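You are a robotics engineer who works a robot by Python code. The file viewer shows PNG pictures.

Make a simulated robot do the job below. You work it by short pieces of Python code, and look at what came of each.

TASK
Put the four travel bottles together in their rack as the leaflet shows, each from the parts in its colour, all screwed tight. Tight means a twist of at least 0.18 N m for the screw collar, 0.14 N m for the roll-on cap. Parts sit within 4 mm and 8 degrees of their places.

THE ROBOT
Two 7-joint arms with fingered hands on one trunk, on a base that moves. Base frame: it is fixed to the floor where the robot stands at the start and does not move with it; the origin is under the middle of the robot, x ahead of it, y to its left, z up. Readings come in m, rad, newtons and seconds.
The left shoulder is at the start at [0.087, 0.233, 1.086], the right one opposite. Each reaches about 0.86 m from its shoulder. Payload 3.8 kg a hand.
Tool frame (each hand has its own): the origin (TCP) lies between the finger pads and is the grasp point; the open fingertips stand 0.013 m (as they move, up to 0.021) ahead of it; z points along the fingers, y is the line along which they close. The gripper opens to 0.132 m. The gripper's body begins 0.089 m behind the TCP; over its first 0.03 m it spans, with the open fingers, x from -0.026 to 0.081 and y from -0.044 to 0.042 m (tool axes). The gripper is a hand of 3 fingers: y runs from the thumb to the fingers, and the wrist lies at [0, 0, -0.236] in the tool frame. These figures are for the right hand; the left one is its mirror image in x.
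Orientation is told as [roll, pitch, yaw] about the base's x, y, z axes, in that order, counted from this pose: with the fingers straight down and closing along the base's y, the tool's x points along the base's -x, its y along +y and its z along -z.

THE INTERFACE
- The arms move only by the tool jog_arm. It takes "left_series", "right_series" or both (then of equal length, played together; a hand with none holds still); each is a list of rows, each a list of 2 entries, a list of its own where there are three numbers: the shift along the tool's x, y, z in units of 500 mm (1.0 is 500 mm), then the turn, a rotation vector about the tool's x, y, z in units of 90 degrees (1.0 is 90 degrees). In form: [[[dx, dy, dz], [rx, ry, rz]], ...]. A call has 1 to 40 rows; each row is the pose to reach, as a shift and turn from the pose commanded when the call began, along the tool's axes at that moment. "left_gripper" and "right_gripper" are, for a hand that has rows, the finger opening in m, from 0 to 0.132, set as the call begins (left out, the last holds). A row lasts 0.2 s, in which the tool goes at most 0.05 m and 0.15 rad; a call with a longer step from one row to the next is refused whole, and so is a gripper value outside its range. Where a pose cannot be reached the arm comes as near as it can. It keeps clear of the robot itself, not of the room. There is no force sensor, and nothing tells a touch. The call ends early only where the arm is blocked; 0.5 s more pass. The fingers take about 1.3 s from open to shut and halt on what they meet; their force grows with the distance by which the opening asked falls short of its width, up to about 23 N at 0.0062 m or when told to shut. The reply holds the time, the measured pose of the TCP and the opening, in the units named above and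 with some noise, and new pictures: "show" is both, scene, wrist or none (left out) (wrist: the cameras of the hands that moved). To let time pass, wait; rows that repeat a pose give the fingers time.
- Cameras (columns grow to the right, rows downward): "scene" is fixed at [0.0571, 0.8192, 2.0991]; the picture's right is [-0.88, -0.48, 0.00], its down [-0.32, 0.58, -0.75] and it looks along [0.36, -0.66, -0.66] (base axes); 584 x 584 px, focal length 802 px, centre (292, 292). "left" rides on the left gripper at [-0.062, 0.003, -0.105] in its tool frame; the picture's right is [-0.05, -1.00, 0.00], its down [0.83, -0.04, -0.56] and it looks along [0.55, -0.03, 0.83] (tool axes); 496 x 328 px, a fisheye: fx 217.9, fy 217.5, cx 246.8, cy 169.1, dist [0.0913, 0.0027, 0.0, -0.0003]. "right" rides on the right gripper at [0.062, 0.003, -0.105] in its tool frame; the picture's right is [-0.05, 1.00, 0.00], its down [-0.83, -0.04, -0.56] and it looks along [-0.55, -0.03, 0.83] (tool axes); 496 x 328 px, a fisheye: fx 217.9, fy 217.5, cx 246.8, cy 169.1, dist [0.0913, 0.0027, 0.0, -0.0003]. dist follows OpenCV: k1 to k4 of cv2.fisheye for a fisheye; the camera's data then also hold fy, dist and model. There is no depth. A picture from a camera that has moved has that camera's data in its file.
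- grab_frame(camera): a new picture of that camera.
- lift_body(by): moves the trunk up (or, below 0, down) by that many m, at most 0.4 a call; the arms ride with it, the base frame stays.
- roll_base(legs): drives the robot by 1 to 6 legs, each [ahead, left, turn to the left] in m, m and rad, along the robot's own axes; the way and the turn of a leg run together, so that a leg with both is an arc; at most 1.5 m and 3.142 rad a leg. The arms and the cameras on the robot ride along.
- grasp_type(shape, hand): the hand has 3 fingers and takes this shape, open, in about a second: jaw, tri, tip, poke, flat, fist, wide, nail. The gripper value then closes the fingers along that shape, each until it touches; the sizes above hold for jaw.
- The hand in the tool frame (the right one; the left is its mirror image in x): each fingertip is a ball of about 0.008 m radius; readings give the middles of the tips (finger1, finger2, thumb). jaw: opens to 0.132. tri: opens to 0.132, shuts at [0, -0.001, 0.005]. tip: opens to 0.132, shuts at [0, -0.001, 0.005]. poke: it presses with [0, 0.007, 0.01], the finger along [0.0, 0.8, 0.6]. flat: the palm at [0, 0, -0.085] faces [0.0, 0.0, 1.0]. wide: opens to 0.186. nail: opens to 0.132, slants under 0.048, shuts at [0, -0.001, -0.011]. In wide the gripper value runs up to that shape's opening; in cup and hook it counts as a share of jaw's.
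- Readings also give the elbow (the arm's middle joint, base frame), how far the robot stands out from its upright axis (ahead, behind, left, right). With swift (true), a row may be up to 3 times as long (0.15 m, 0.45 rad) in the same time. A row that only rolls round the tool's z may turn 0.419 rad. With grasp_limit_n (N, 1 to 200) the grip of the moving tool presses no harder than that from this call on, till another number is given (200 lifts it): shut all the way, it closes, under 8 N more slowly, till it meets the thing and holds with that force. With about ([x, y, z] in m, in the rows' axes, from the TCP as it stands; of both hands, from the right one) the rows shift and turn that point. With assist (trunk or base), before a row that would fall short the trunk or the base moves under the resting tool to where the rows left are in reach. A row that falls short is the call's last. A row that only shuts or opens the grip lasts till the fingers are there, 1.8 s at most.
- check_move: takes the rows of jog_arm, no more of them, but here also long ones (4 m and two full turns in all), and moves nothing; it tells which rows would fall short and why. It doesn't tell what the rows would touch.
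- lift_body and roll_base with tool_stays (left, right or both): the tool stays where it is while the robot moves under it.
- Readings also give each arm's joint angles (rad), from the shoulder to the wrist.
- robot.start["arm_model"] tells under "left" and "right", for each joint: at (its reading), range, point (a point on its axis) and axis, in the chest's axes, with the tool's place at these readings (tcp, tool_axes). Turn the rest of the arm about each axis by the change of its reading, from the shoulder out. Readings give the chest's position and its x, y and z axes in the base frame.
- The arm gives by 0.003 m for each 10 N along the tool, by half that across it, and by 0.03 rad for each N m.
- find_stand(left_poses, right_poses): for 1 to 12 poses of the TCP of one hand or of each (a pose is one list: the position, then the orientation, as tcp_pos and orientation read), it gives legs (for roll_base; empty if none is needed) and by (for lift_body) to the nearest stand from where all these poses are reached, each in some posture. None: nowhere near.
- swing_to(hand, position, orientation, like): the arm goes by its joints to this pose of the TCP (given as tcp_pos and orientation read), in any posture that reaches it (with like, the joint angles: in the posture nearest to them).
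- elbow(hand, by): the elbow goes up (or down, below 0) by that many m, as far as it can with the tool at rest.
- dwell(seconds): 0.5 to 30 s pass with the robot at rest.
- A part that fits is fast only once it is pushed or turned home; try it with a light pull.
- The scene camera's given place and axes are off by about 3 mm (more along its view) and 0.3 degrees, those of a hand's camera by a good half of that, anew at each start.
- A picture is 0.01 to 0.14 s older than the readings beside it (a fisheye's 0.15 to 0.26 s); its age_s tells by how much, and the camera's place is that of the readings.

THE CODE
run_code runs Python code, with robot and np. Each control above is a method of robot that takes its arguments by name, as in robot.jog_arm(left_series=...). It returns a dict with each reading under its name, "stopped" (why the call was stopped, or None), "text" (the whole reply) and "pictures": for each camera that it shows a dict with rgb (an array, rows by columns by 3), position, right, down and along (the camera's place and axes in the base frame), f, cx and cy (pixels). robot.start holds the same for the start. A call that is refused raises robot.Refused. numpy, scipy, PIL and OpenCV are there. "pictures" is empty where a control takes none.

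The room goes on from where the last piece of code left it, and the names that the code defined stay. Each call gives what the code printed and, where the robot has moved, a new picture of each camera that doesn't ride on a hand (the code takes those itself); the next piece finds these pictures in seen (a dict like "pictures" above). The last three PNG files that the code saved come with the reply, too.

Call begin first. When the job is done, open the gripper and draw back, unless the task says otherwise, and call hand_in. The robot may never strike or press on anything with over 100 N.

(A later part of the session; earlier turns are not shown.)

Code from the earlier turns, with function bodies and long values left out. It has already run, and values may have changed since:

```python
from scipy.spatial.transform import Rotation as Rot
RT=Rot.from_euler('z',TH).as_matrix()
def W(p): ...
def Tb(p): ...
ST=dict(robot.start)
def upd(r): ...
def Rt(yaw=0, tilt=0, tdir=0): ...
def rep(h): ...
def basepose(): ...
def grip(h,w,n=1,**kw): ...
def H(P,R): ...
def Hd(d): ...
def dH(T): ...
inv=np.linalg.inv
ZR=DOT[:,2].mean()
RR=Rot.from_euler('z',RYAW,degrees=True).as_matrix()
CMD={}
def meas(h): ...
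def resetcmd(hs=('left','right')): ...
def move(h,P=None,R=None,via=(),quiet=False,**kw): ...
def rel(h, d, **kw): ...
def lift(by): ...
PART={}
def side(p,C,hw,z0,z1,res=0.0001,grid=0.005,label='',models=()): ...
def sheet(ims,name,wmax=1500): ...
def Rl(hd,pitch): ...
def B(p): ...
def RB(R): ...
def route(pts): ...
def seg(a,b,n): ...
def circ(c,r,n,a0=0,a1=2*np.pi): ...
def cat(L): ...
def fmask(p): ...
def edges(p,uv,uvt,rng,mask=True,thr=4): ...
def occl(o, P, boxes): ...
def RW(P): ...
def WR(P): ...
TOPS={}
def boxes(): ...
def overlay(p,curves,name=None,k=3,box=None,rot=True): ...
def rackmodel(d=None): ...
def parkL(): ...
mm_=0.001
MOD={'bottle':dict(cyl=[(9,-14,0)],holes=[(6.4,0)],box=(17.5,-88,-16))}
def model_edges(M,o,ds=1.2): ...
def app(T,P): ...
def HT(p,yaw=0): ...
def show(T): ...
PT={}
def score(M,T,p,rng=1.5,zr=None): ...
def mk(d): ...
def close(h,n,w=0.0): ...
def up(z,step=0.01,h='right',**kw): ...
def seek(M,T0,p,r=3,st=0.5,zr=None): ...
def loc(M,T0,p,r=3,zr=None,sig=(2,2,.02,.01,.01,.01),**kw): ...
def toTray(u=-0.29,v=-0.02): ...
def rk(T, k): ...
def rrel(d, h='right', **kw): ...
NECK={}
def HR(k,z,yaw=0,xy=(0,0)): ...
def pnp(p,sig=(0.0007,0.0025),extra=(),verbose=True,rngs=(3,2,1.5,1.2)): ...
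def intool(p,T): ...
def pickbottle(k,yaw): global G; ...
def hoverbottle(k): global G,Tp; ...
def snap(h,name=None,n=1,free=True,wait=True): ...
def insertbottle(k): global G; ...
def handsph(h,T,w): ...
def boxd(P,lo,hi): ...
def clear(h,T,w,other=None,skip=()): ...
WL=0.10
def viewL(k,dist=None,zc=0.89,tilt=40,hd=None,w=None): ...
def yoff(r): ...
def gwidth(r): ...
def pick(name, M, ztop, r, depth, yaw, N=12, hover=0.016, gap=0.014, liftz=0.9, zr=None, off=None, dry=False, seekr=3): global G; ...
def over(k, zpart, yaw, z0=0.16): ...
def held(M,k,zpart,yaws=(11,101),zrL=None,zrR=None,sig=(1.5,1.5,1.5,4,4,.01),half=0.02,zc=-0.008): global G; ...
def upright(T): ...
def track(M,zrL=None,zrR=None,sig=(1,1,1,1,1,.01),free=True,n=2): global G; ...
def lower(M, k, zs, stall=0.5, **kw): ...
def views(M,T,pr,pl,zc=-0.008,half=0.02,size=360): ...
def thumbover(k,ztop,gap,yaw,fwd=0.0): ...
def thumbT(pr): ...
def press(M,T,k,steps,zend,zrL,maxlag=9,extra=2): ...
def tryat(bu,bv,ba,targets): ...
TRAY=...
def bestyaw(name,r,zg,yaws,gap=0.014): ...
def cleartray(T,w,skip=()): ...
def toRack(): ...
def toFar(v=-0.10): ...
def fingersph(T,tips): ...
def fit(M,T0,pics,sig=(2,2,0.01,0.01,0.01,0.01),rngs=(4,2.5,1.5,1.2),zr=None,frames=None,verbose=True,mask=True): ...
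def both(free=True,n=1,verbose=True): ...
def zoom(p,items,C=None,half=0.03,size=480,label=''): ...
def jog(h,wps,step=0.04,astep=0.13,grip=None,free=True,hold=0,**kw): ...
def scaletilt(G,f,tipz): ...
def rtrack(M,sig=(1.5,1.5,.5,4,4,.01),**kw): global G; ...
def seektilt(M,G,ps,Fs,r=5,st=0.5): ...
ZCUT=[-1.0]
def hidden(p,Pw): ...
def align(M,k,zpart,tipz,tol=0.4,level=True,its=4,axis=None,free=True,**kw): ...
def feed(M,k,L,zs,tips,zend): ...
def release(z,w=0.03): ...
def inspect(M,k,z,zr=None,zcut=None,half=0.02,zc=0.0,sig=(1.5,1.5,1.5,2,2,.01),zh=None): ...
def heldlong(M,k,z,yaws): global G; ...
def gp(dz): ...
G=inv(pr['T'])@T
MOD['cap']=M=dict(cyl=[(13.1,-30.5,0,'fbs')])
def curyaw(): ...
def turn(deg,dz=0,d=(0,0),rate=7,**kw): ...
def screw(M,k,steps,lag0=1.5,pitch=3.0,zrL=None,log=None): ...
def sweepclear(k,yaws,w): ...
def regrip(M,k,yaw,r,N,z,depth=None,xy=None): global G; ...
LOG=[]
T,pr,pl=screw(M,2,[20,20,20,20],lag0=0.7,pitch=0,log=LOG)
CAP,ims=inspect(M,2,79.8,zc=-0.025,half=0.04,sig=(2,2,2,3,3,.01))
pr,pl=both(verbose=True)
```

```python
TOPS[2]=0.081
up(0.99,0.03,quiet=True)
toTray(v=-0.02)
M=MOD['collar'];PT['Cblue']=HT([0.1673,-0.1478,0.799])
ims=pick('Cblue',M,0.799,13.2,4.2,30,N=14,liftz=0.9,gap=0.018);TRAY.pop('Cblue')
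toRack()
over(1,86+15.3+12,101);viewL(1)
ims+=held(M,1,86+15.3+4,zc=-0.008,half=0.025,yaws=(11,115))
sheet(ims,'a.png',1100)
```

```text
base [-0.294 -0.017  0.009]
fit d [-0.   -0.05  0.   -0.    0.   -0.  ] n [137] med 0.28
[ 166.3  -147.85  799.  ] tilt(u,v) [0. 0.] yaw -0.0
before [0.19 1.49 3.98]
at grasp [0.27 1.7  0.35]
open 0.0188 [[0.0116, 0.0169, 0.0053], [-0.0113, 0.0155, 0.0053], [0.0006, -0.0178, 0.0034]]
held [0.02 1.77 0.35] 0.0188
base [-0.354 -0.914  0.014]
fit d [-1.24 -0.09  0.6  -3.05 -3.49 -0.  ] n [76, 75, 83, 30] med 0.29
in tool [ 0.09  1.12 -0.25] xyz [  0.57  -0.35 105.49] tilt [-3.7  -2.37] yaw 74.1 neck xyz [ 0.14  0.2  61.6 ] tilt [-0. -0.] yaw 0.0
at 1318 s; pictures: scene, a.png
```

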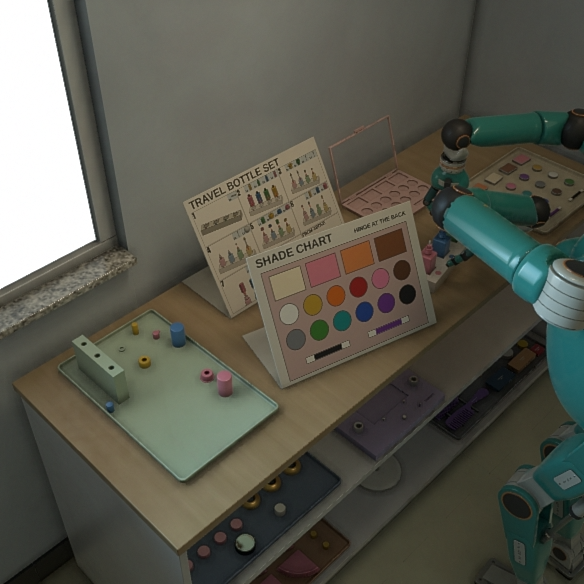

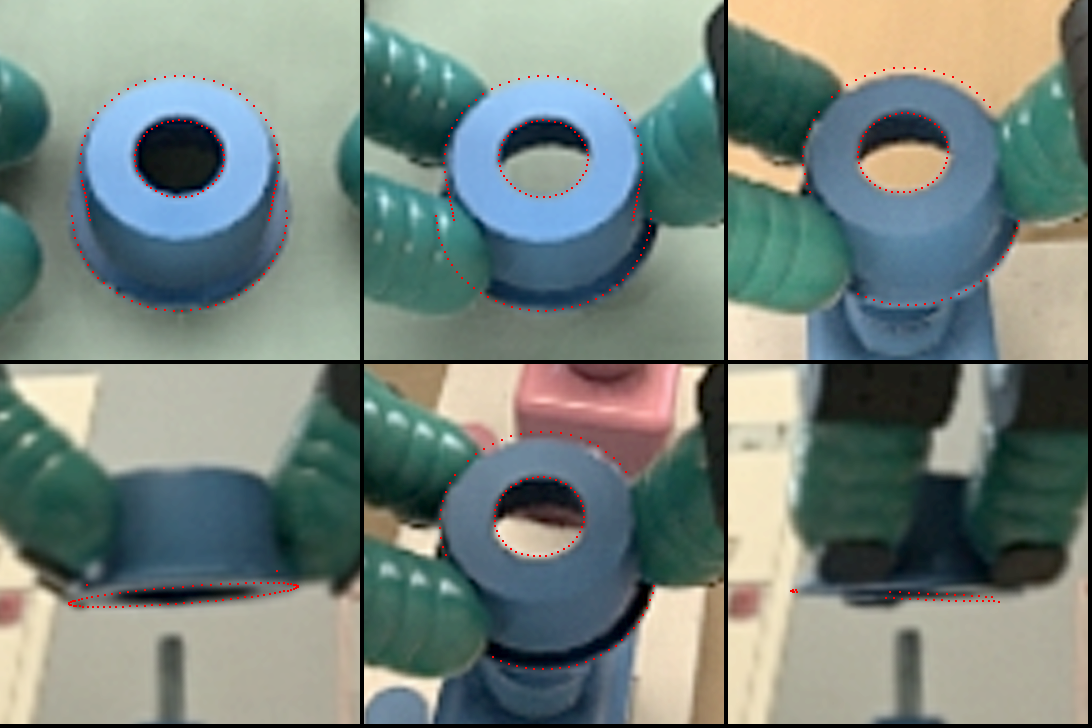

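```python
MOD['collar']=M=dict(cyl=[(12.6,-1,0,'f'),(13.2,-14,-1,'s'),(15.8,-15.3,-14,'b')],holes=[(5.9,0)])
G=H([0.0002,0.002,0.0003],np.diag([-1.,1,-1]))@Hd([0,0,0,np.radians(-3),0,0])
ims=held(M,1,86+15.3+2,zc=-0.010,half=0.022,yaws=(11,-70,115),sig=(1,1,1,2,2,.01));print(np.degrees(G[:2,2]))
sheet([ims[i] for i in(1,3,5,4)],'a.png')
```

```text
!! ['right hand out of reach, approached as far as the arm can: row 23 (row 23: joint 3, 7 at its end (1 is at the shoulder); short by 0.001 m and 0.14 rad)'] [ 0.0009 -0.0009  0.0011  0.0019 -0.0013 -0.2593]
Traceback (most recent call last):
  File "code46", line 13, in held
    over(k,zpart,y);pr,pl=both(n=2,verbose=False);ps+=[pr,pl];Fs+=[pr['T'],pr['T']];zs+=[zrR,zrL]
    ~~~~^^^^^^^^^^^
  File "code46", line 8, in over
    move('right',P,R,step=0.015,quiet=True)
    ~~~~^^^^^^^^^^^^^^^^^^^^^^^^^^^^^^^^^^^
  File "code22", line 32, in move
    r=jog(h,list(via)+[(P,R)],**kw)
  File "code59", line 57, in jog
    raise RuntimeError('move stopped')
RuntimeError: move stopped
at 1330 s; pictures: scene
```

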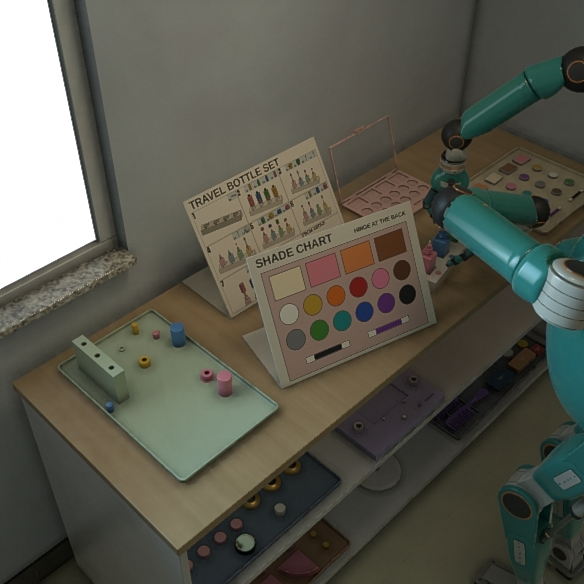

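```python
rep('right')
def cyaw():
    y=curyaw();q7=ST['right_joint angles'][6];est=-np.degrees(q7)-35+np.degrees(basepose()[2])
    return y+360*np.round((est-y)/360)
def yawto(y,c=None):
    y0=cyaw();n=int(abs(y-y0)/25)+1;C0=CMD['right'].copy();c=app(C0,G[:3,3]) if c is None else c;wps=[]
    for i in range(1,n+1):
        Rz=Rot.from_euler('z',(y-y0)*i/n,degrees=True).as_matrix();wps.append((c+Rz@(C0[:3,3]-c),Rz@C0[:3,:3]))
    for i in range(0,n,8):jog('right',wps[i:i+8],astep=0.14)
_over=over
def over(k,zpart,yaw,z0=0.16):
    if abs(yaw-cyaw())>150:yawto(yaw)
    _over(k,zpart,yaw,z0)
print(cyaw());rel('right',[0,0,0.02],quiet=True);yawto(11);rep('right')
```

```text
right T [ 0.1728 -0.9947  0.9185] rpy [ -0.1  -0.1 129.9] open 0.0176 q [2.428, 0.483, -2.548, 1.47, 2.723, -0.792, 3.03] elb [-0.028 -1.113  1.347]
-230.1408354616624
right T [ 0.171  -0.999   0.9398] rpy [ 0.2 -0.1 11.1] open 0.0178 q [2.012, 0.81, -1.73, 1.501, 1.897, -1.269, -0.737] elb [ 0.001 -1.229  1.255]
at 1340 s; pictures: scene
```

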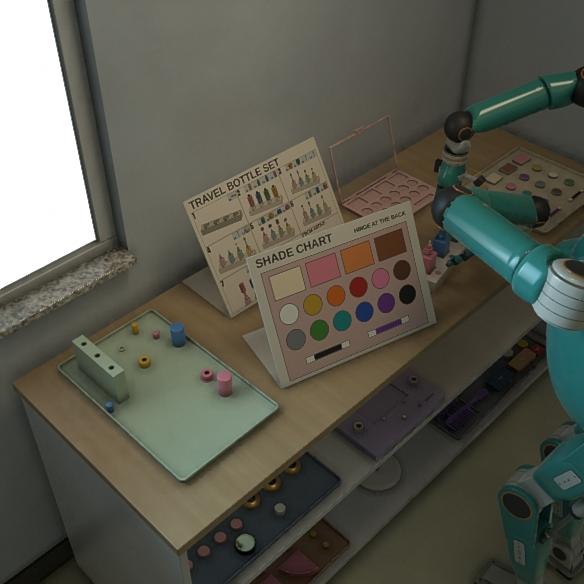

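```python
upd(robot.elbow(hand='right',by=-0.07));upd(robot.dwell(seconds=0.5));resetcmd(['right']);rep('right')
ims=held(M,1,86+15.3+3,zc=-0.010,half=0.022,yaws=(-70,11,115),sig=(1,1,1,2,2,.01));print(np.degrees(G[:2,2]))
sheet([ims[i] for i in(1,3,5,4)],'a.png')
```

```text
right T [ 0.1708 -0.9995  0.9381] rpy [ 0.3 -0.1 10.9] open 0.0178 q [1.754, 0.798, -1.332, 1.497, 1.642, -1.518, -0.682] elb [ 0.005 -1.247  1.19 ]
fit d [-1.71  0.34  0.65 -0.31 -1.29  0.  ] n [90, 78, 93, 73, 88, 33] med 0.26
in tool [ 0.41  1.38 -0.39] xyz [  0.85   0.03 105.11] tilt [-2.82 -2.13] yaw 104.0 neck xyz [ 0.14  0.2  61.6 ] tilt [-0. -0.] yaw 0.0
[1.2879 3.3099]
at 1351 s; pictures: scene, a.png
```

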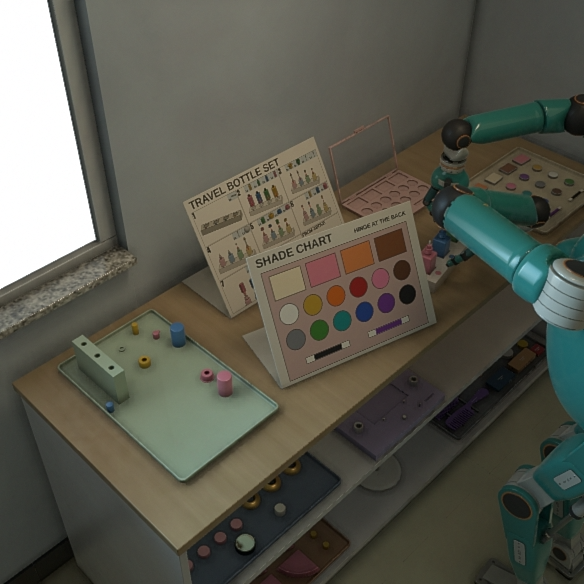

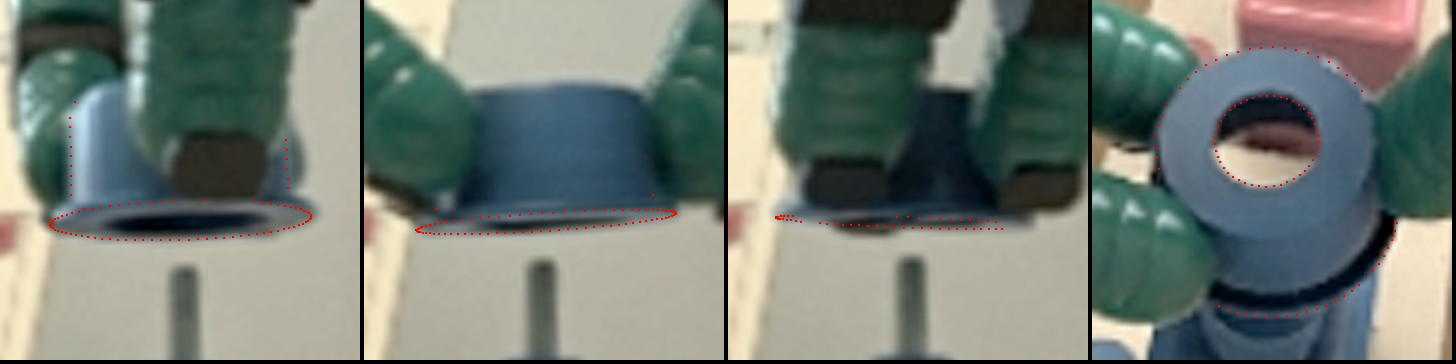

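```python
pr,pl=both(n=2,verbose=False);ZCUT[0]=ZR+0.062
Tp=fit(MOD['pump'],HR(1,63.5,0,(0.3,0.1)),[pl],sig=(.01,1,.5,.01,.01,.01),zr=(-2,20),rngs=(1.5,1.2));print('pump',rk(Tp,1));ZCUT[0]=-1
NECK[1]=HR(1,61.7,0,(0.25,0.1))
kw=dict(sig=(.6,.6,.7,.3,.3,.01))
T,pr,pl=align(M,1,92,-8,its=3,**kw)
T,pr,pl=align(M,1,81,-8,its=4,tol=0.35,**kw);ims=views(M,T,pr,pl,-0.012,0.025)
T,pr,pl=lower(M,1,[3,3,2,2,1.5,1.5,1.5,1.5,1.5],**kw)
sheet(ims+views(M,T,pr,pl,-0.012,0.025),'a.png')
```

```text
fit d [-0.   -0.2   0.42  0.    0.    0.  ] n [85] med 0.26
pump xyz [ 0.3  -0.1  63.92] tilt [ 0. -0.] yaw 0.0
align tip err [1.04 0.67] tilt 3.63 z 105.14 lag 0.1
align tip err [0.18 0.74] tilt 0.18 z 91.38 lag -0.0
align tip err [0.22 0.52] tilt 0.31 z 91.58 lag 0.0
align tip err [-0.09  0.23] tilt 0.39 z 91.68 lag 0.0
align tip err [-0.82 -0.03] tilt 0.39 z 81.9 lag 0.3
align tip err [ 0.36 -0.02] tilt 0.47 z 80.74 lag -0.1
align tip err [0.4  0.02] tilt 0.61 z 80.85 lag 0.0
-3 xyz [ 0.6  -0.11 77.91] tilt [ 0.26 -0.69] yaw 104.0 G [-0.   1.4 -0.2] lag 0.5 0.8
-3 xyz [ 0.28 -0.07 74.13] tilt [ 0.33 -0.73] yaw 104.0 G [ 0.4  1.4 -0.7] lag -0.7 -0.7
-2 xyz [ 0.02 -0.36 72.99] tilt [ 0.41 -0.71] yaw 104.0 G [ 0.3  1.5 -0.2] lag 0.6 1.0
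-2 xyz [ 0.51 -0.85 70.75] tilt [ 0.52 -0.68] yaw 104.0 G [ 0.5  1.4 -0.8] lag -0.2 -0.8
-1.5 xyz [ 0.26 -1.05 69.24] tilt [ 0.5  -0.78] yaw 103.9 G [ 0.3  1.7 -0.6] lag -0.0 -0.9
-1.5 xyz [ 0.25 -0.84 68.24] tilt [ 0.57 -0.91] yaw 103.9 G [-0.   1.7 -0.2] lag 0.9 0.2
-1.5 xyz [ 0.27 -0.83 68.18] tilt [ 0.6 -1. ] yaw 103.9 G [-0.   1.6 -0.2] lag 2.3 1.6
stalled
at 1366 s; pictures: scene, a.png
```

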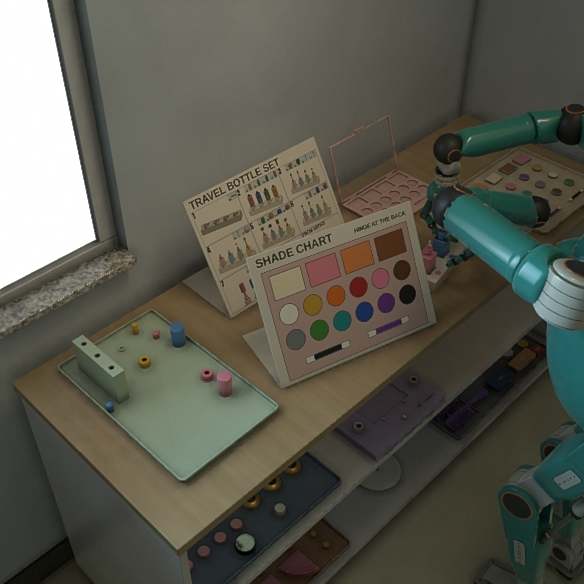

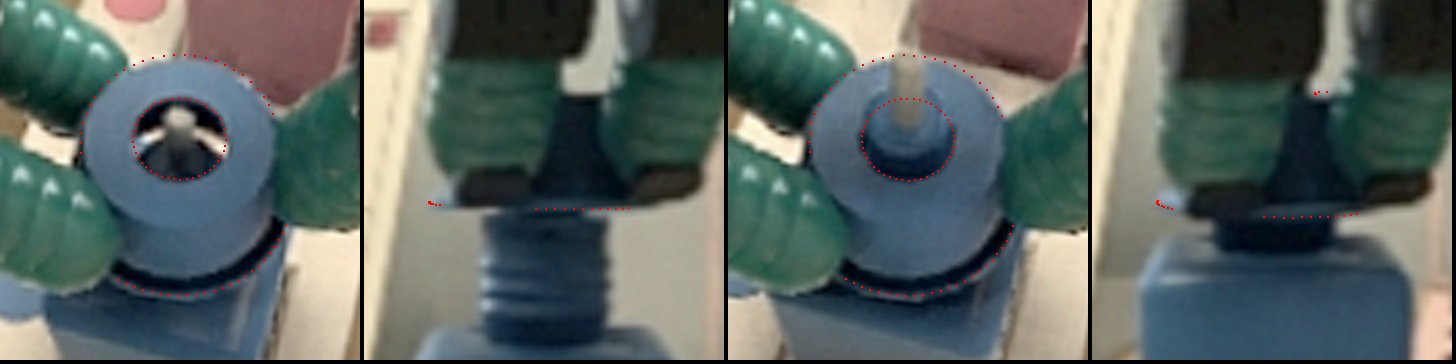

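```python
def screw(M,k,steps,lag0=1.2,pitch=3.0,zrL=None,log=None,lag=None,comp=0.25):
    lag=lag0 if lag is None else lag;d=(0,0);f=ST['right_fingertips'];a0=f[0][1]-f[1][1];tight=False
    for s_ in steps:
        turn(-s_,-pitch*s_/360*0.5+np.clip((lag-lag0)*0.6,-0.6,1.0),d)
        T,pr,pl=track(M,free=False,sig=(.6,.6,.7,.3,.3,.01),zrL=zrL)
        lag=(pr['T'][2,3]-CMD['right'][2,3])*1000
        e=(RR.T@RT.T@(app(pr['T'],G[:3,3])-app(CMD['right'],G[:3,3])))[:2]*1000;d=np.clip(e*comp,-0.3,0.3)
        yl=np.degrees(dH(inv(CMD['right'])@pr['T'])[5]);yr=np.degrees(dH(inv(CMD['right'])@meas('right'))[5]);f=ST['right_fingertips'];a=(f[0][1]-f[1][1]-a0)*1000
        print(f'yaw {cyaw():.0f}',rk(T,k).split('tilt')[0],'G',(G[:3,3]*1000).round(1),f'lag {lag:.1f} side {e.round(1)} yawlag {yl:.2f} {yr:.2f} asym {a:.1f}')
        if log is not None:log.append((T,pr,pl,yl))
        if a<-3.5:tight=True;break
    return T,pr,pl,tight
print(sweepclear(1,range(115,-190,-35),0.03))
close('right',20)
LOG=[]
T,pr,pl,tight=screw(M,1,[45]*5+[15]*4,log=LOG,lag=2.3);print(tight)
sheet([zoom(l[2],[],HR(1,55)[:3,3],0.025,300) for l in LOG[-4:]]+views(M,T,pr,pl,-0.01,0.028,300)[:1],'a.png',1530)
```

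```text
{115: ('hand', 31), 80: ('b0', 31), 45: ('b0', 14), 10: ('b2', 8), -25: ('b0', 15), -60: ('hand', 23), -95: ('b2', 34), -130: ('b2', 17), -165: ('b0', 5)}
open 0.0181 [[0.012, 0.0161, 0.0057], [-0.0123, 0.0164, 0.0057], [-0.0003, -0.0168, 0.0026]]
yaw 70 xyz [-0.12 -0.22 67.95]  G [ 0.2  2.2 -0.8] lag 1.0 side [ 0.3 -0.4] yawlag 0.01 0.00 asym 0.0
yaw 25 xyz [-0.52 -0.13 67.66]  G [ 0.3  2.  -0.7] lag 1.1 side [-0.1 -0. ] yawlag 0.20 0.13 asym 0.0
yaw -20 xyz [-0.26  0.04 67.15]  G [ 0.6  1.9 -1. ] lag 0.5 side [0.4 0.1] yawlag -0.02 0.12 asym 0.8
yaw -65 xyz [-0.5   0.06 66.52]  G [ 0.4  1.7 -0.6] lag 0.9 side [0.2 0.2] yawlag 0.12 0.03 asym 0.8
yaw -110 xyz [-0.19 -0.52 66.39]  G [ 0.2  1.6 -0.4] lag 1.3 side [ 0.6 -0.3] yawlag 0.29 0.37 asym 0.8
yaw -125 xyz [-0.21 -0.14 65.96]  G [ 0.4  1.7 -0.5] lag 0.8 side [0.3 0. ] yawlag 0.17 0.27 asym 0.8
yaw -140 xyz [ 0.64 -0.9  65.91]  G [ 0.2  1.9 -0.1] lag 1.4 side [ 1.1 -0.4] yawlag -0.01 -0.01 asym -0.2
yaw -155 xyz [-0.04 -0.92 65.95]  G [ 0.1  2.1 -0.3] lag 1.2 side [ 0.1 -0.1] yawlag -0.25 -0.25 asym -0.2
yaw -170 xyz [ 0.01 -0.58 65.81]  G [ 0.   1.7 -0.3] lag 1.1 side [ 0.3 -0.1] yawlag -0.40 -0.47 asym -0.2
False
at 1384 s; pictures: scene, a.png
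```

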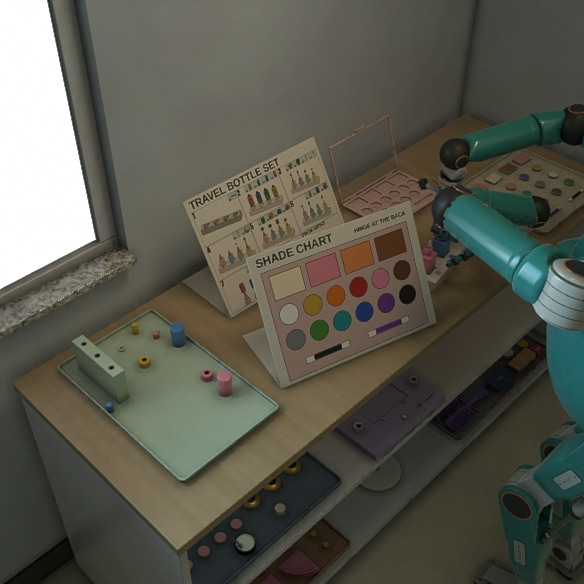

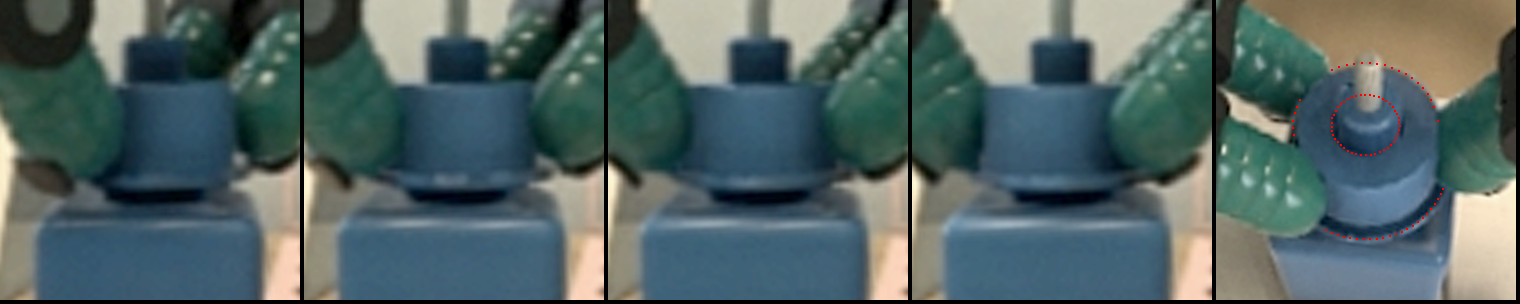

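```python
print(ST['right_joint angles'],sweepclear(1,[-180,-195],0.02))
LOG=[]
T,pr,pl,tight=screw(M,1,[12,12],log=LOG,pitch=0,comp=0);print(tight,ST['right_fingertips'],ST['right_joint angles'])
sheet([zoom(l[2],[],HR(1,55)[:3,3],0.025,300) for l in LOG[-4:]]+views(M,T,pr,pl,-0.01,0.028,300)[:1],'a.png',1530)
```

```text
[1.656, 0.728, -1.344, 1.503, 1.482, -1.491, 2.525] {-180: ('b0', 8), -195: ('b0', 13)}
yaw -182 xyz [ 1.4  -2.17 65.65]  G [ 0.5  2.5 -0.6] lag 0.6 side [ 1.3 -0.8] yawlag -0.01 -0.05 asym -3.3
yaw -194 xyz [ 1.68 -2.18 65.63]  G [ 0.1  2.3 -0.9] lag 0.7 side [ 1.9 -1.1] yawlag -0.55 -0.47 asym -7.0
True [[0.0122, 0.0108, 0.0041], [-0.0122, 0.0183, 0.0049], [-0.0001, -0.0184, 0.0035]] [1.66, 0.71, -1.344, 1.459, 1.499, -1.511, 2.915]
at 1386 s; pictures: scene, a.png
```

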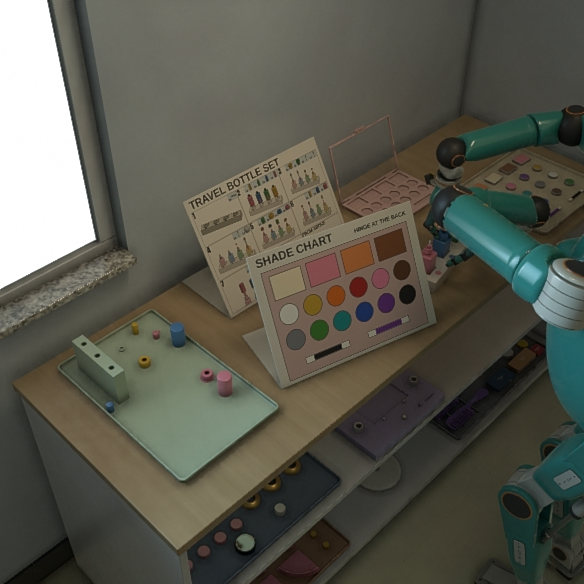

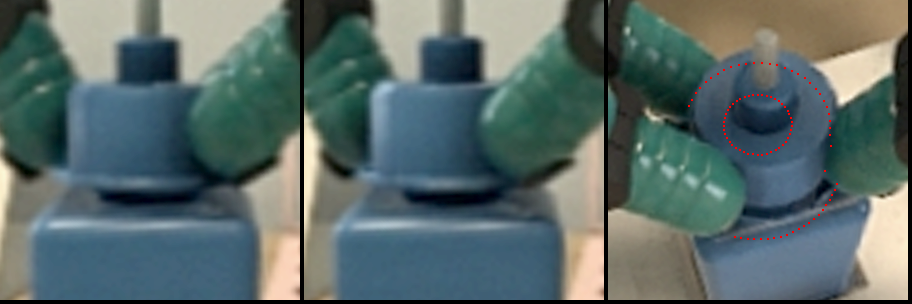

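```python
rrel([0,0,0.7],free=False,quiet=True);grip('right',0.04,4)
up(ZR+0.11,0.008,quiet=True,free=False);resetcmd(['right'])
G=H([0,yoff(13.2)*mm_,0],np.diag([-1.,1,-1]));yawto(101)
COL={}
COL[1],ims=inspect(M,1,65.7,zc=-0.008,half=0.028,zh=0.105)
def yawlag():
    pr=pnp(snap('right',free=False),verbose=False,sig=(0.0015,0.006));return np.degrees(dH(inv(CMD['right'])@pr['T'])[5]),np.degrees(dH(inv(CMD['right'])@meas('right'))[5])
for a in[-12,-4,-4,-0.2,-0.2,-0.2,-0.2,0.2,0.2,0.2,0.2,4,4,12,-12,-4]:
    turn(a);print(a,np.round(yawlag(),2),end=' | ')
sheet(ims,'a.png')
```

```text
fit d [-0.36  0.62  0.05 -0.22  1.62  0.  ] n [100, 123] med 0.25
inspect xyz [-0.11  0.72 65.75] tilt [1.62 0.22] yaw -0.0
-12 [0.23 0.17] | -4 [0.02 0.07] | -4 [0.05 0.2 ] | -0.2 [-0.19 -0.18] | -0.2 [0.14 0.25] | -0.2 [-0.05  0.05] | -0.2 [0.22 0.37] | 0.2 [-0.07 -0.06] | 0.2 [0.11 0.14] | 0.2 [0.33 0.34] | 0.2 [-0.02  0.02] | 4 [0.22 0.19] | 4 [0.19 0.23] | 12 [0.09 0.26] | -12 [0.31 0.35] | -4 [0.1  0.13] |
at 1417 s; pictures: scene, a.png
```

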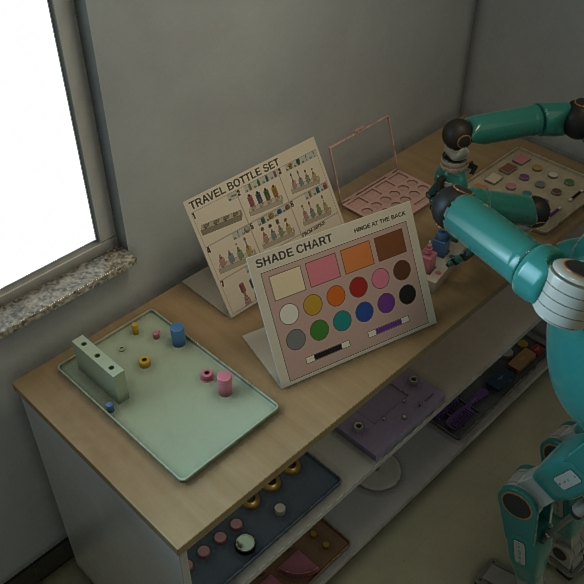

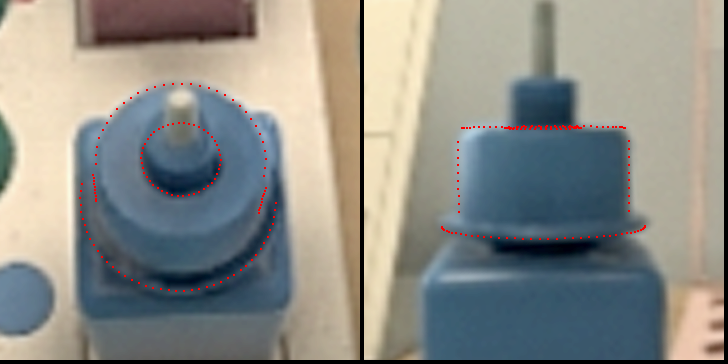

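```python
def tighten(M,k,T,r,depth,yaw=101,N=200,steps=[5]*7,xb=0.7):
    global G
    G=H([xb*mm_,yoff(r)*mm_,0.0045-depth*mm_],np.diag([-1.,1,-1]));T=upright(T)
    if abs(ST['right_opening']-(gwidth(r)+0.016))>0.004:grip('right',gwidth(r)+0.016,2)
    if abs(cyaw()-yaw)>100:yawto(yaw)
    P=T[:3,3]-Rt(yaw)@G[:3,3]
    move('right',np.r_[P[:2],max(CMD['right'][2,3],P[2])],Rt(yaw),quiet=True);move('right',P,step=0.008,quiet=True)
    for it in range(3):
        pr,pl=both(verbose=False);e=T[:3,3]-app(pr['T'],G[:3,3])
        if np.linalg.norm(e)<0.0007 or it==2:break
        move('right',CMD['right'][:3,3]+e*0.6,quiet=True)
    b0=np.mean(yawlag());close('right',N);out=[]
    for s_ in steps:
        turn(-s_);yl=np.mean(yawlag());f=ST['right_fingertips'];a=(f[0][1]-f[1][1])*1000;out.append((round(yl,2),round(a,1)))
        if a<-4:break
    print('base',round(b0,2),'lag,asym',out)
    pl=pnp(snap('left',wait=False),verbose=False);im=zoom(pl,[],HR(k,55)[:3,3],0.028,360)
    grip('right',gwidth(r)+0.02,4);b1=np.mean(yawlag());print('after release',round(b1,2))
    up(ZR+0.115,0.008,quiet=True,free=False);resetcmd(['right'])
    return [im]
ims=tighten(M,1,COL[1],13.2,4.5)
COL[1],im=inspect(M,1,65.7,zc=-0.008,half=0.028,zh=0.11)
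sheet(ims+im,'a.png')
```

```text
open 0.0193 [[0.012, 0.0194, 0.0047], [-0.0122, 0.0177, 0.0051], [-0.0007, -0.0162, 0.0026]]
base -0.01 lag,asym [(np.float64(-0.18), 2.3), (np.float64(-0.38), 1.8), (np.float64(-0.08), 0.3), (np.float64(0.15), 0.3), (np.float64(-0.48), -0.8), (np.float64(-0.41), -0.8), (np.float64(-0.46), -0.8)]
after release 0.2
fit d [ 0.01 -0.42 -0.01 -0.13  1.49 -0.  ] n [105, 122] med 0.25
inspect xyz [ 0.26 -0.32 65.69] tilt [1.49 0.13] yaw -0.0
at 1437 s; pictures: scene, a.png
```

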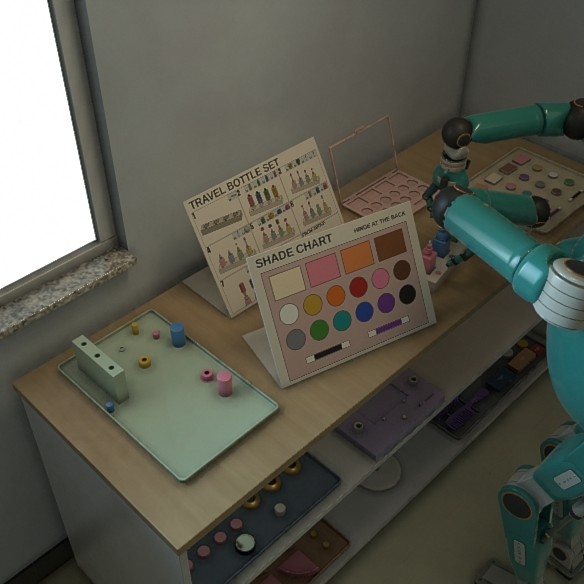

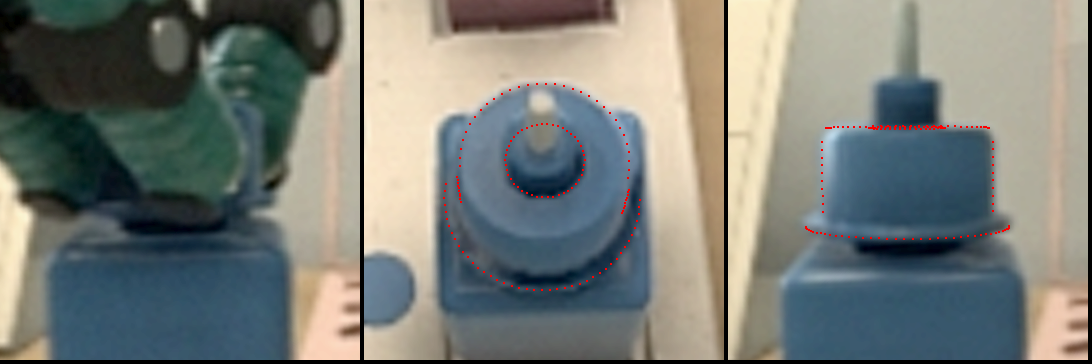

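```python
up(0.99,0.03,quiet=True)
toTray(v=-0.06)
PT['Cpink']=HT([0.2807,-0.3082,0.799]);bestyaw('Cpink',13.2,0.7995,[20,30,35],0.018)
move('right',W([0.27,-0.29,0.92]),Rt(30),quiet=True)
ims=pick('Cpink',M,0.799,13.2,4.2,30,N=14,liftz=0.9,gap=0.018);TRAY.pop('Cpink')
toRack()
over(0,86+15.3+12,101);viewL(0)
im=held(M,0,86+15.3+3,zc=-0.010,half=0.022,yaws=(25,70,115),sig=(1,1,1,3,3,.01));print(np.degrees(G[:2,2]))
sheet(ims+[im[i] for i in(4,1,3,5)],'a.png',1100)
```

```text
base [-0.291 -0.063 -0.003]
Cpink 20 {'rim': 1, 'Opink': 20, 'chart': 54}
Cpink 30 {'rim': 3, 'Opink': 14, 'chart': 48}
Cpink 35 {'rim': 5, 'Opink': 11, 'chart': 46}
fit d [-0.16 -0.25  0.   -0.    0.   -0.  ] n [134] med 0.32
[ 280.54 -308.95  799.  ] tilt(u,v) [0. 0.] yaw -0.0
before [-0.05  1.47  5.09]
at grasp [0.02 1.1  0.07]
open 0.0196 [[0.0134, 0.0184, 0.0047], [-0.0118, 0.0175, 0.0051], [-0.0002, -0.0174, 0.004]]
held [-0.48  3.15  0.07] 0.0193
base [-0.361 -0.915 -0.008]
fit d [-0.78  0.29  0.12 -2.28 -3.65  0.  ] n [87, 78, 91, 74, 98, 29] med 0.32
in tool [-0.06  1.99 -0.05] xyz [  1.36  -0.46 105.29] tilt [-3.48 -2.68] yaw 73.9 neck xyz [ 0.46 -0.1  61.7 ] tilt [0. 0.] yaw 0.0
[1.9891 3.9049]
at 1498 s; pictures: scene, a.png
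```

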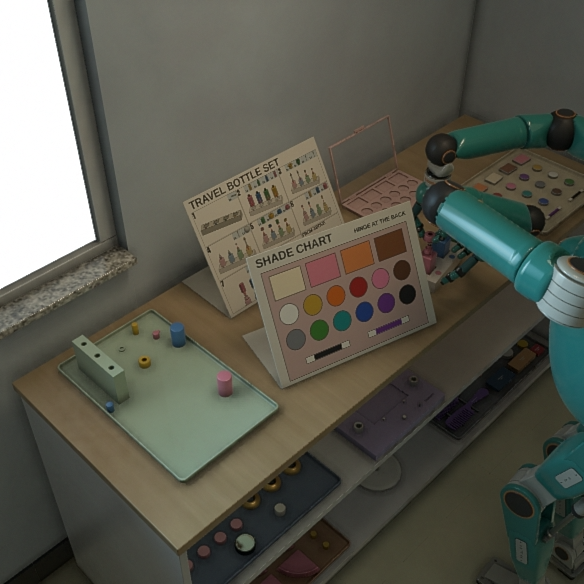

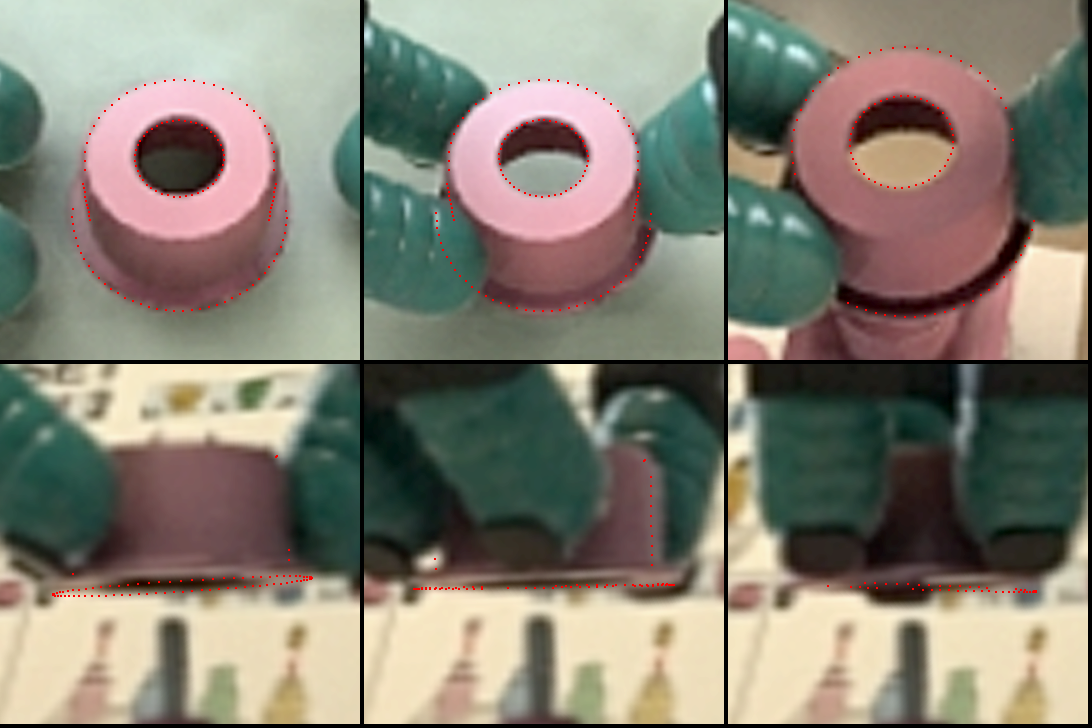

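```python
G=H([0.0003,0.0018,-0.0008],np.diag([-1.,1,-1]))@Hd([0,0,0,np.radians(-3.3),np.radians(-0.3),0])
im=held(M,0,86+15.3-6,zc=-0.010,half=0.022,yaws=(25,70,115),sig=(.7,.7,.5,.3,.3,.01));print(np.degrees(G[:2,2]))
sheet([im[i] for i in(4,1,3,5)],'a.png')
```

```text
fit d [-0.34  0.28 -0.28  0.45 -0.07  0.  ] n [90, 69, 94, 38, 96, 5] med 0.34
in tool [ 0.14  2.06 -0.51] xyz [-0.15 -0.39 94.93] tilt [-2.55 -1.08] yaw 104.0 neck xyz [ 0.46 -0.1  61.7 ] tilt [0. 0.] yaw 0.0
[0.3742 2.8514]
at 1506 s; pictures: scene, a.png
```

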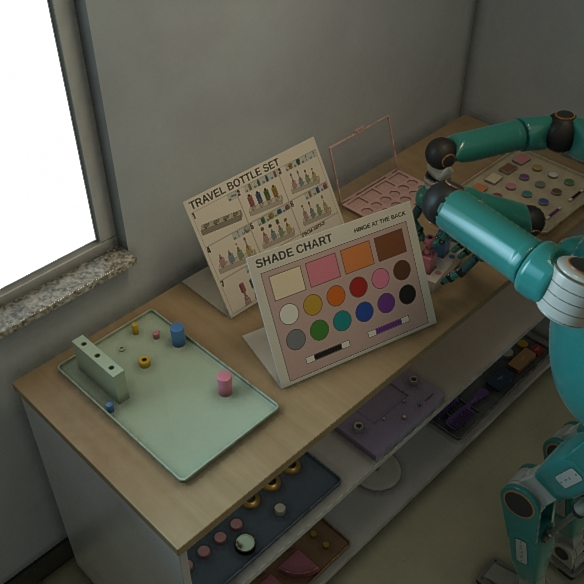

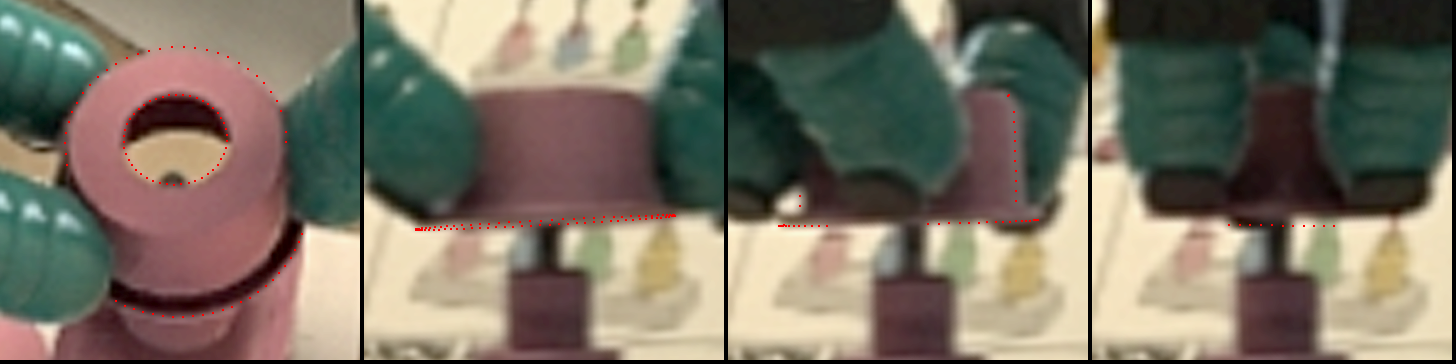

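```python
NECK[0]=HR(0,61.7,0,(0.45,-0.3));kw=dict(sig=(.6,.6,.5,.15,.15,.01))
over(0,95,120)
T,pr,pl=align(M,0,88,-8,its=3,**kw)
T,pr,pl=align(M,0,81,-8,its=4,tol=0.35,**kw);ims=views(M,T,pr,pl,-0.012,0.025)
T,pr,pl=lower(M,0,[3,3,2,2,1.5,1.5,1.5,1.5,1.5],**kw);ims+=views(M,T,pr,pl,-0.012,0.025)
print(sweepclear(0,range(120,-50,-20),0.035))
z=(T[2,3]-ZR)*1000
if z<69.3:
    close('right',20);LOG=[]
    T,pr,pl,tight=screw(M,0,[48]*3,log=LOG,lag=(pr['T'][2,3]-CMD['right'][2,3])*1000)
sheet(ims,'a.png')
```

```text
align tip err [-0.01 -0.13] tilt 2.72 z 95.55 lag 0.1
align tip err [0.06 0.47] tilt 0.19 z 87.58 lag -0.1
align tip err [0.05 0.4 ] tilt 0.16 z 87.69 lag -0.0
align tip err [0.05 0.48] tilt 0.15 z 87.58 lag -0.0
align tip err [ 0.62 -0.21] tilt 0.15 z 81.21 lag 0.1
align tip err [ 0.66 -0.2 ] tilt 0.14 z 81.26 lag 0.1
align tip err [-0.12  1.01] tilt 0.09 z 80.09 lag -0.0
-3 xyz [-0.65  0.26 76.9 ] tilt [-0.04  0.05] yaw 109.1 G [-0.3  2.   0.2] lag -0.1 0.3
-3 xyz [-0.08 -0.11 75.32] tilt [0.01 0.04] yaw 109.1 G [-0.   2.  -0.2] lag 0.9 1.2
-2 xyz [-0.4  -0.17 73.29] tilt [-0.02  0.1 ] yaw 109.1 G [ 0.6  2.2 -1. ] lag 0.0 -0.1
-2 xyz [ 0.14 -1.63 71.43] tilt [-0.06  0.07] yaw 109.1 G [ 0.9  2.4 -0.8] lag 0.4 0.9
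-1.5 xyz [-0.04 -1.89 70.28] tilt [-0.06  0.1 ] yaw 109.1 G [ 0.9  2.5 -0.6] lag 0.9 1.1
-1.5 xyz [-0.22 -1.04 68.66] tilt [-0.    0.16] yaw 109.1 G [ 1.   2.4 -0.9] lag 0.5 -0.2
-1.5 xyz [ 0.31 -0.93 68.41] tilt [0.06 0.14] yaw 109.0 G [ 1.   2.6 -1.1] lag 1.5 2.1
stalled
{120: ('chart', 28), 100: ('chart', 37), 80: ('b1', 44), 60: ('b1', 29), 40: ('b1', 12), 20: ('b1', 3), 0: ('b1', 3), -20: ('b1', 12), -40: ('hand', 27)}
open 0.0168 [[0.0117, 0.0171, 0.0051], [-0.0121, 0.0172, 0.0049], [0.0002, -0.0174, 0.004]]
yaw 72 xyz [-0.43 -0.43 68.03]  G [ 0.9  2.9 -1.4] lag 0.9 side [-0.3  0.3] yawlag 0.03 0.01 asym 0.0
yaw 24 xyz [ 0.47 -0.11 67.58]  G [ 0.6  3.  -1. ] lag 1.1 side [0.4 0.4] yawlag -0.08 -0.14 asym 1.9
yaw -24 xyz [-0.3  -0.4  67.33]  G [ 1.   3.1 -1.7] lag 0.4 side [-0.2 -0.2] yawlag 0.04 0.16 asym 1.9
at 1527 s; pictures: scene, a.png
```

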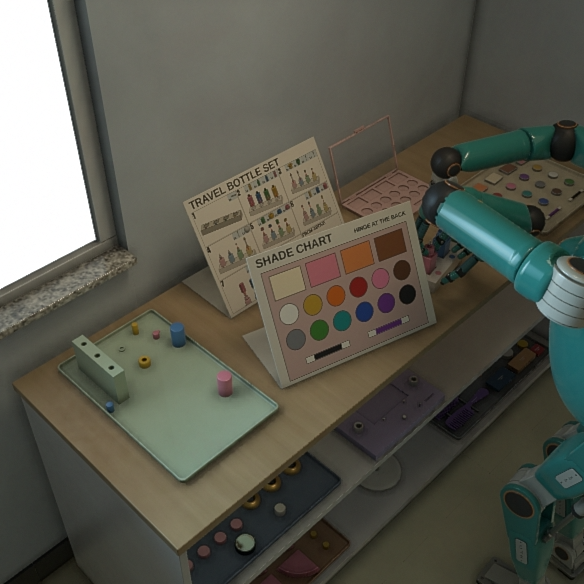

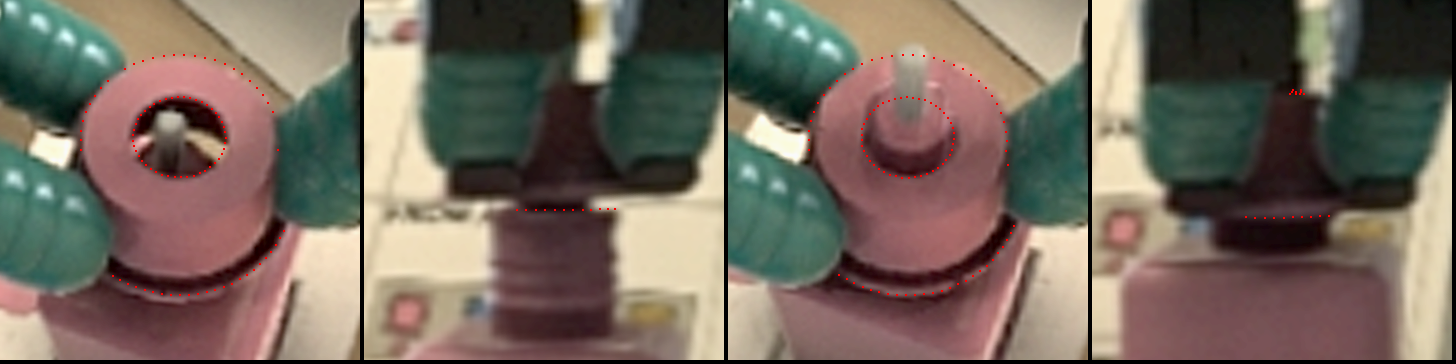

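```python
T=regrip(M,0,120,13.2,20,67.2,depth=4.5)
LOG=[];T,pr,pl,tight=screw(M,0,[45,40,20,15,12,12],log=LOG,lag=0);print(tight)
rrel([0,0,0.7],free=False,quiet=True);grip('right',0.038,4);up(ZR+0.11,0.008,quiet=True,free=False);resetcmd(['right']);yawto(101)
COL[0],ims=inspect(M,0,65.7,zc=-0.008,half=0.028,zh=0.11)
ims+=tighten(M,0,COL[0],13.2,4.5,yaw=110,steps=[8]*7)
COL[0],im=inspect(M,0,65.7,zc=-0.008,half=0.028,zh=0.11)
sheet(ims+im,'a.png',1100)
```

```text
free xyz [-0.5   0.08 67.17] tilt [ 0. -0.] yaw 0.0
open 0.02 [[0.0117, 0.016, 0.0057], [-0.0118, 0.0165, 0.0051], [0.0004, -0.0183, 0.0026]]
yaw 75 xyz [-0.07 -0.19 66.81]  G [ 0.7  1.1 -0.1] lag 0.2 side [0.2 0.6] yawlag 0.09 0.09 asym 0.0
yaw 35 xyz [ 0.01 -0.06 66.44]  G [0.4 1.  0.3] lag 0.9 side [-0.1  0.5] yawlag 0.15 0.14 asym 0.0
yaw 15 xyz [ 0.25 -0.13 66.21]  G [0.4 1.1 0.2] lag 0.9 side [0.2 0.2] yawlag -0.12 -0.10 asym 0.0
yaw -0 xyz [-0.06  0.31 66.32]  G [ 0.5  1.1 -0.3] lag 0.7 side [-0.1  0.7] yawlag -0.13 -0.09 asym -0.9
yaw -12 xyz [-0.13  0.42 66.18]  G [ 0.3  1.1 -0.6] lag 0.7 side [-0.3  0.6] yawlag -0.44 -0.40 asym -0.9
yaw -24 xyz [ 0.34  0.23 66.13]  G [-1.   1.3 -0.7] lag 0.9 side [-0.9  0.9] yawlag -0.47 -0.42 asym -1.5
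False
fit d [-0.76  0.11  0.17 -1.05  1.14  0.  ] n [108, 116] med 0.23
inspect xyz [-0.31 -0.19 65.87] tilt [1.14 1.05] yaw -0.0
open 0.0195 [[0.0129, 0.0155, 0.0058], [-0.0121, 0.0159, 0.0056], [-0.0004, -0.0185, 0.0031]]
base 0.03 lag,asym [(np.float64(-0.86), -1.6), (np.float64(-1.02), -1.6), (np.float64(-0.61), -3.7), (np.float64(-0.6), -4.7)]
after release -0.09
fit d [-0.33 -0.56 -0.08 -1.38  1.76  0.  ] n [97, 125] med 0.25
inspect xyz [ 0.12 -0.86 65.62] tilt [1.75 1.38] yaw -0.0
at 1575 s; pictures: scene, a.png
```

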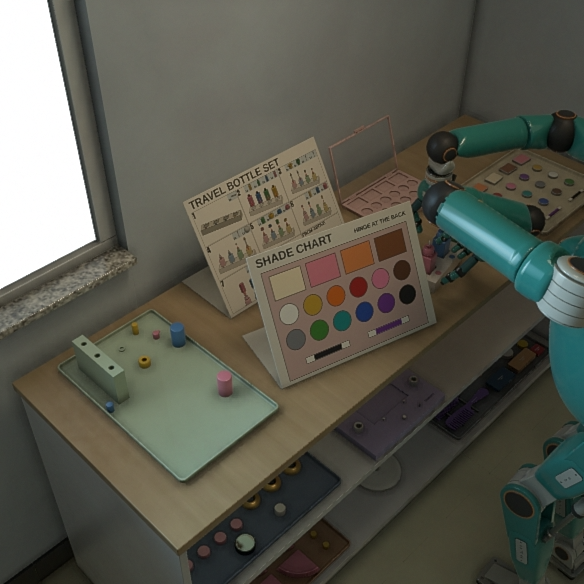

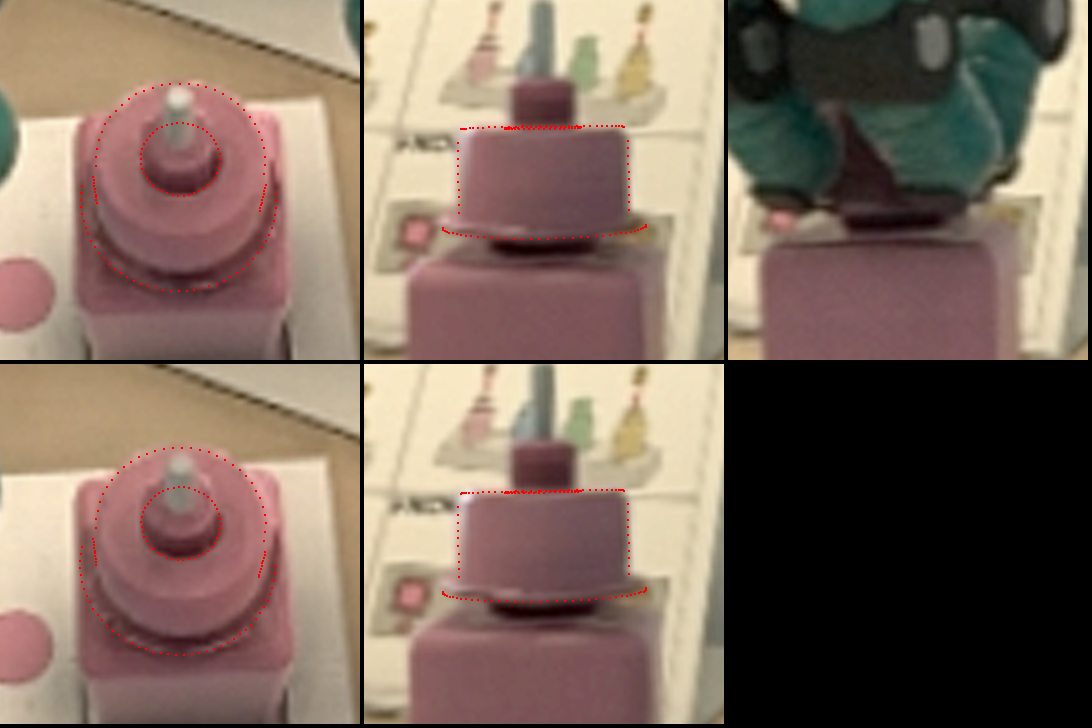

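```python
move('right',RW([0,0.039,0.115]),Rt(101),quiet=True);viewL(1)
COL[1],ims=inspect(M,1,65.7,zc=-0.008,half=0.028,zh=0.11)
tighten(M,1,COL[1],13.2,4.5,yaw=110,steps=[8]*6,xb=0)
COL[1],ims=inspect(M,1,65.7,zc=-0.008,half=0.028,zh=0.11)
up(0.99,0.03,quiet=True)
toFar()
MOD['ycol']=M=dict(cyl=[(12.7,-1,0,'f'),(13.2,-16.5,-1,'sb')],holes=[(5.6,0)])
vs=[];c_=PART['Cyel']
move('right',W([0.35,-0.235,0.93]),Rt(0),grip=0.045,quiet=True)
for P,R in[([0.375,-0.235,0.83],Rt(0,35)),([0.408,-0.235,0.85],Rt(0)),([0.408,-0.235,0.85],Rt(80))]:
    c=cleartray(H(W(P),R),0.045);assert min(c.values())>8,c
    move('right',W(P),R,step=0.025,quiet=True);vs.append(snap('right',n=2))
T=fit(M,HT([c_[0],c_[1],0.8005]),vs,sig=(2,2,2,.01,.01,.01));print(show(T));PT['Cyel']=T
sheet(ims+[zoom(p,[(M,T)],T[:3,3]-[0,0,0.006],0.022,360) for p in vs[:2]]+[side(vs[0],Tb(T[:3,3]),0.02,0.768,0.812,0.0001)],'a.png',1460)
```

```text
fit d [-0.43 -0.29  0.06  0.79  1.16  0.  ] n [106, 115] med 0.27
inspect xyz [-0.18 -0.19 65.76] tilt [ 1.16 -0.79] yaw 0.0
open 0.0176 [[0.0114, 0.0167, 0.0057], [-0.0115, 0.018, 0.0049], [-0.0003, -0.0157, 0.0042]]
base 0.04 lag,asym [(np.float64(-0.46), -0.8), (np.float64(-0.62), -1.9), (np.float64(-0.49), -4.7)]
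after release -0.16
fit d [ 0.59 -0.42 -0.27 -1.12  1.77  0.  ] n [114, 127] med 0.26
inspect xyz [ 0.84 -0.32 65.43] tilt [1.77 1.12] yaw -0.0
base [-0.296 -0.103  1.048]
fit d [ 1.41  0.53 -0.47  0.   -0.   -0.  ] n [120, 117, 118] med 0.35
[ 409.39 -234.41  800.03] tilt(u,v) [-0. -0.] yaw -0.0
at 1626 s; pictures: scene, a.png
```

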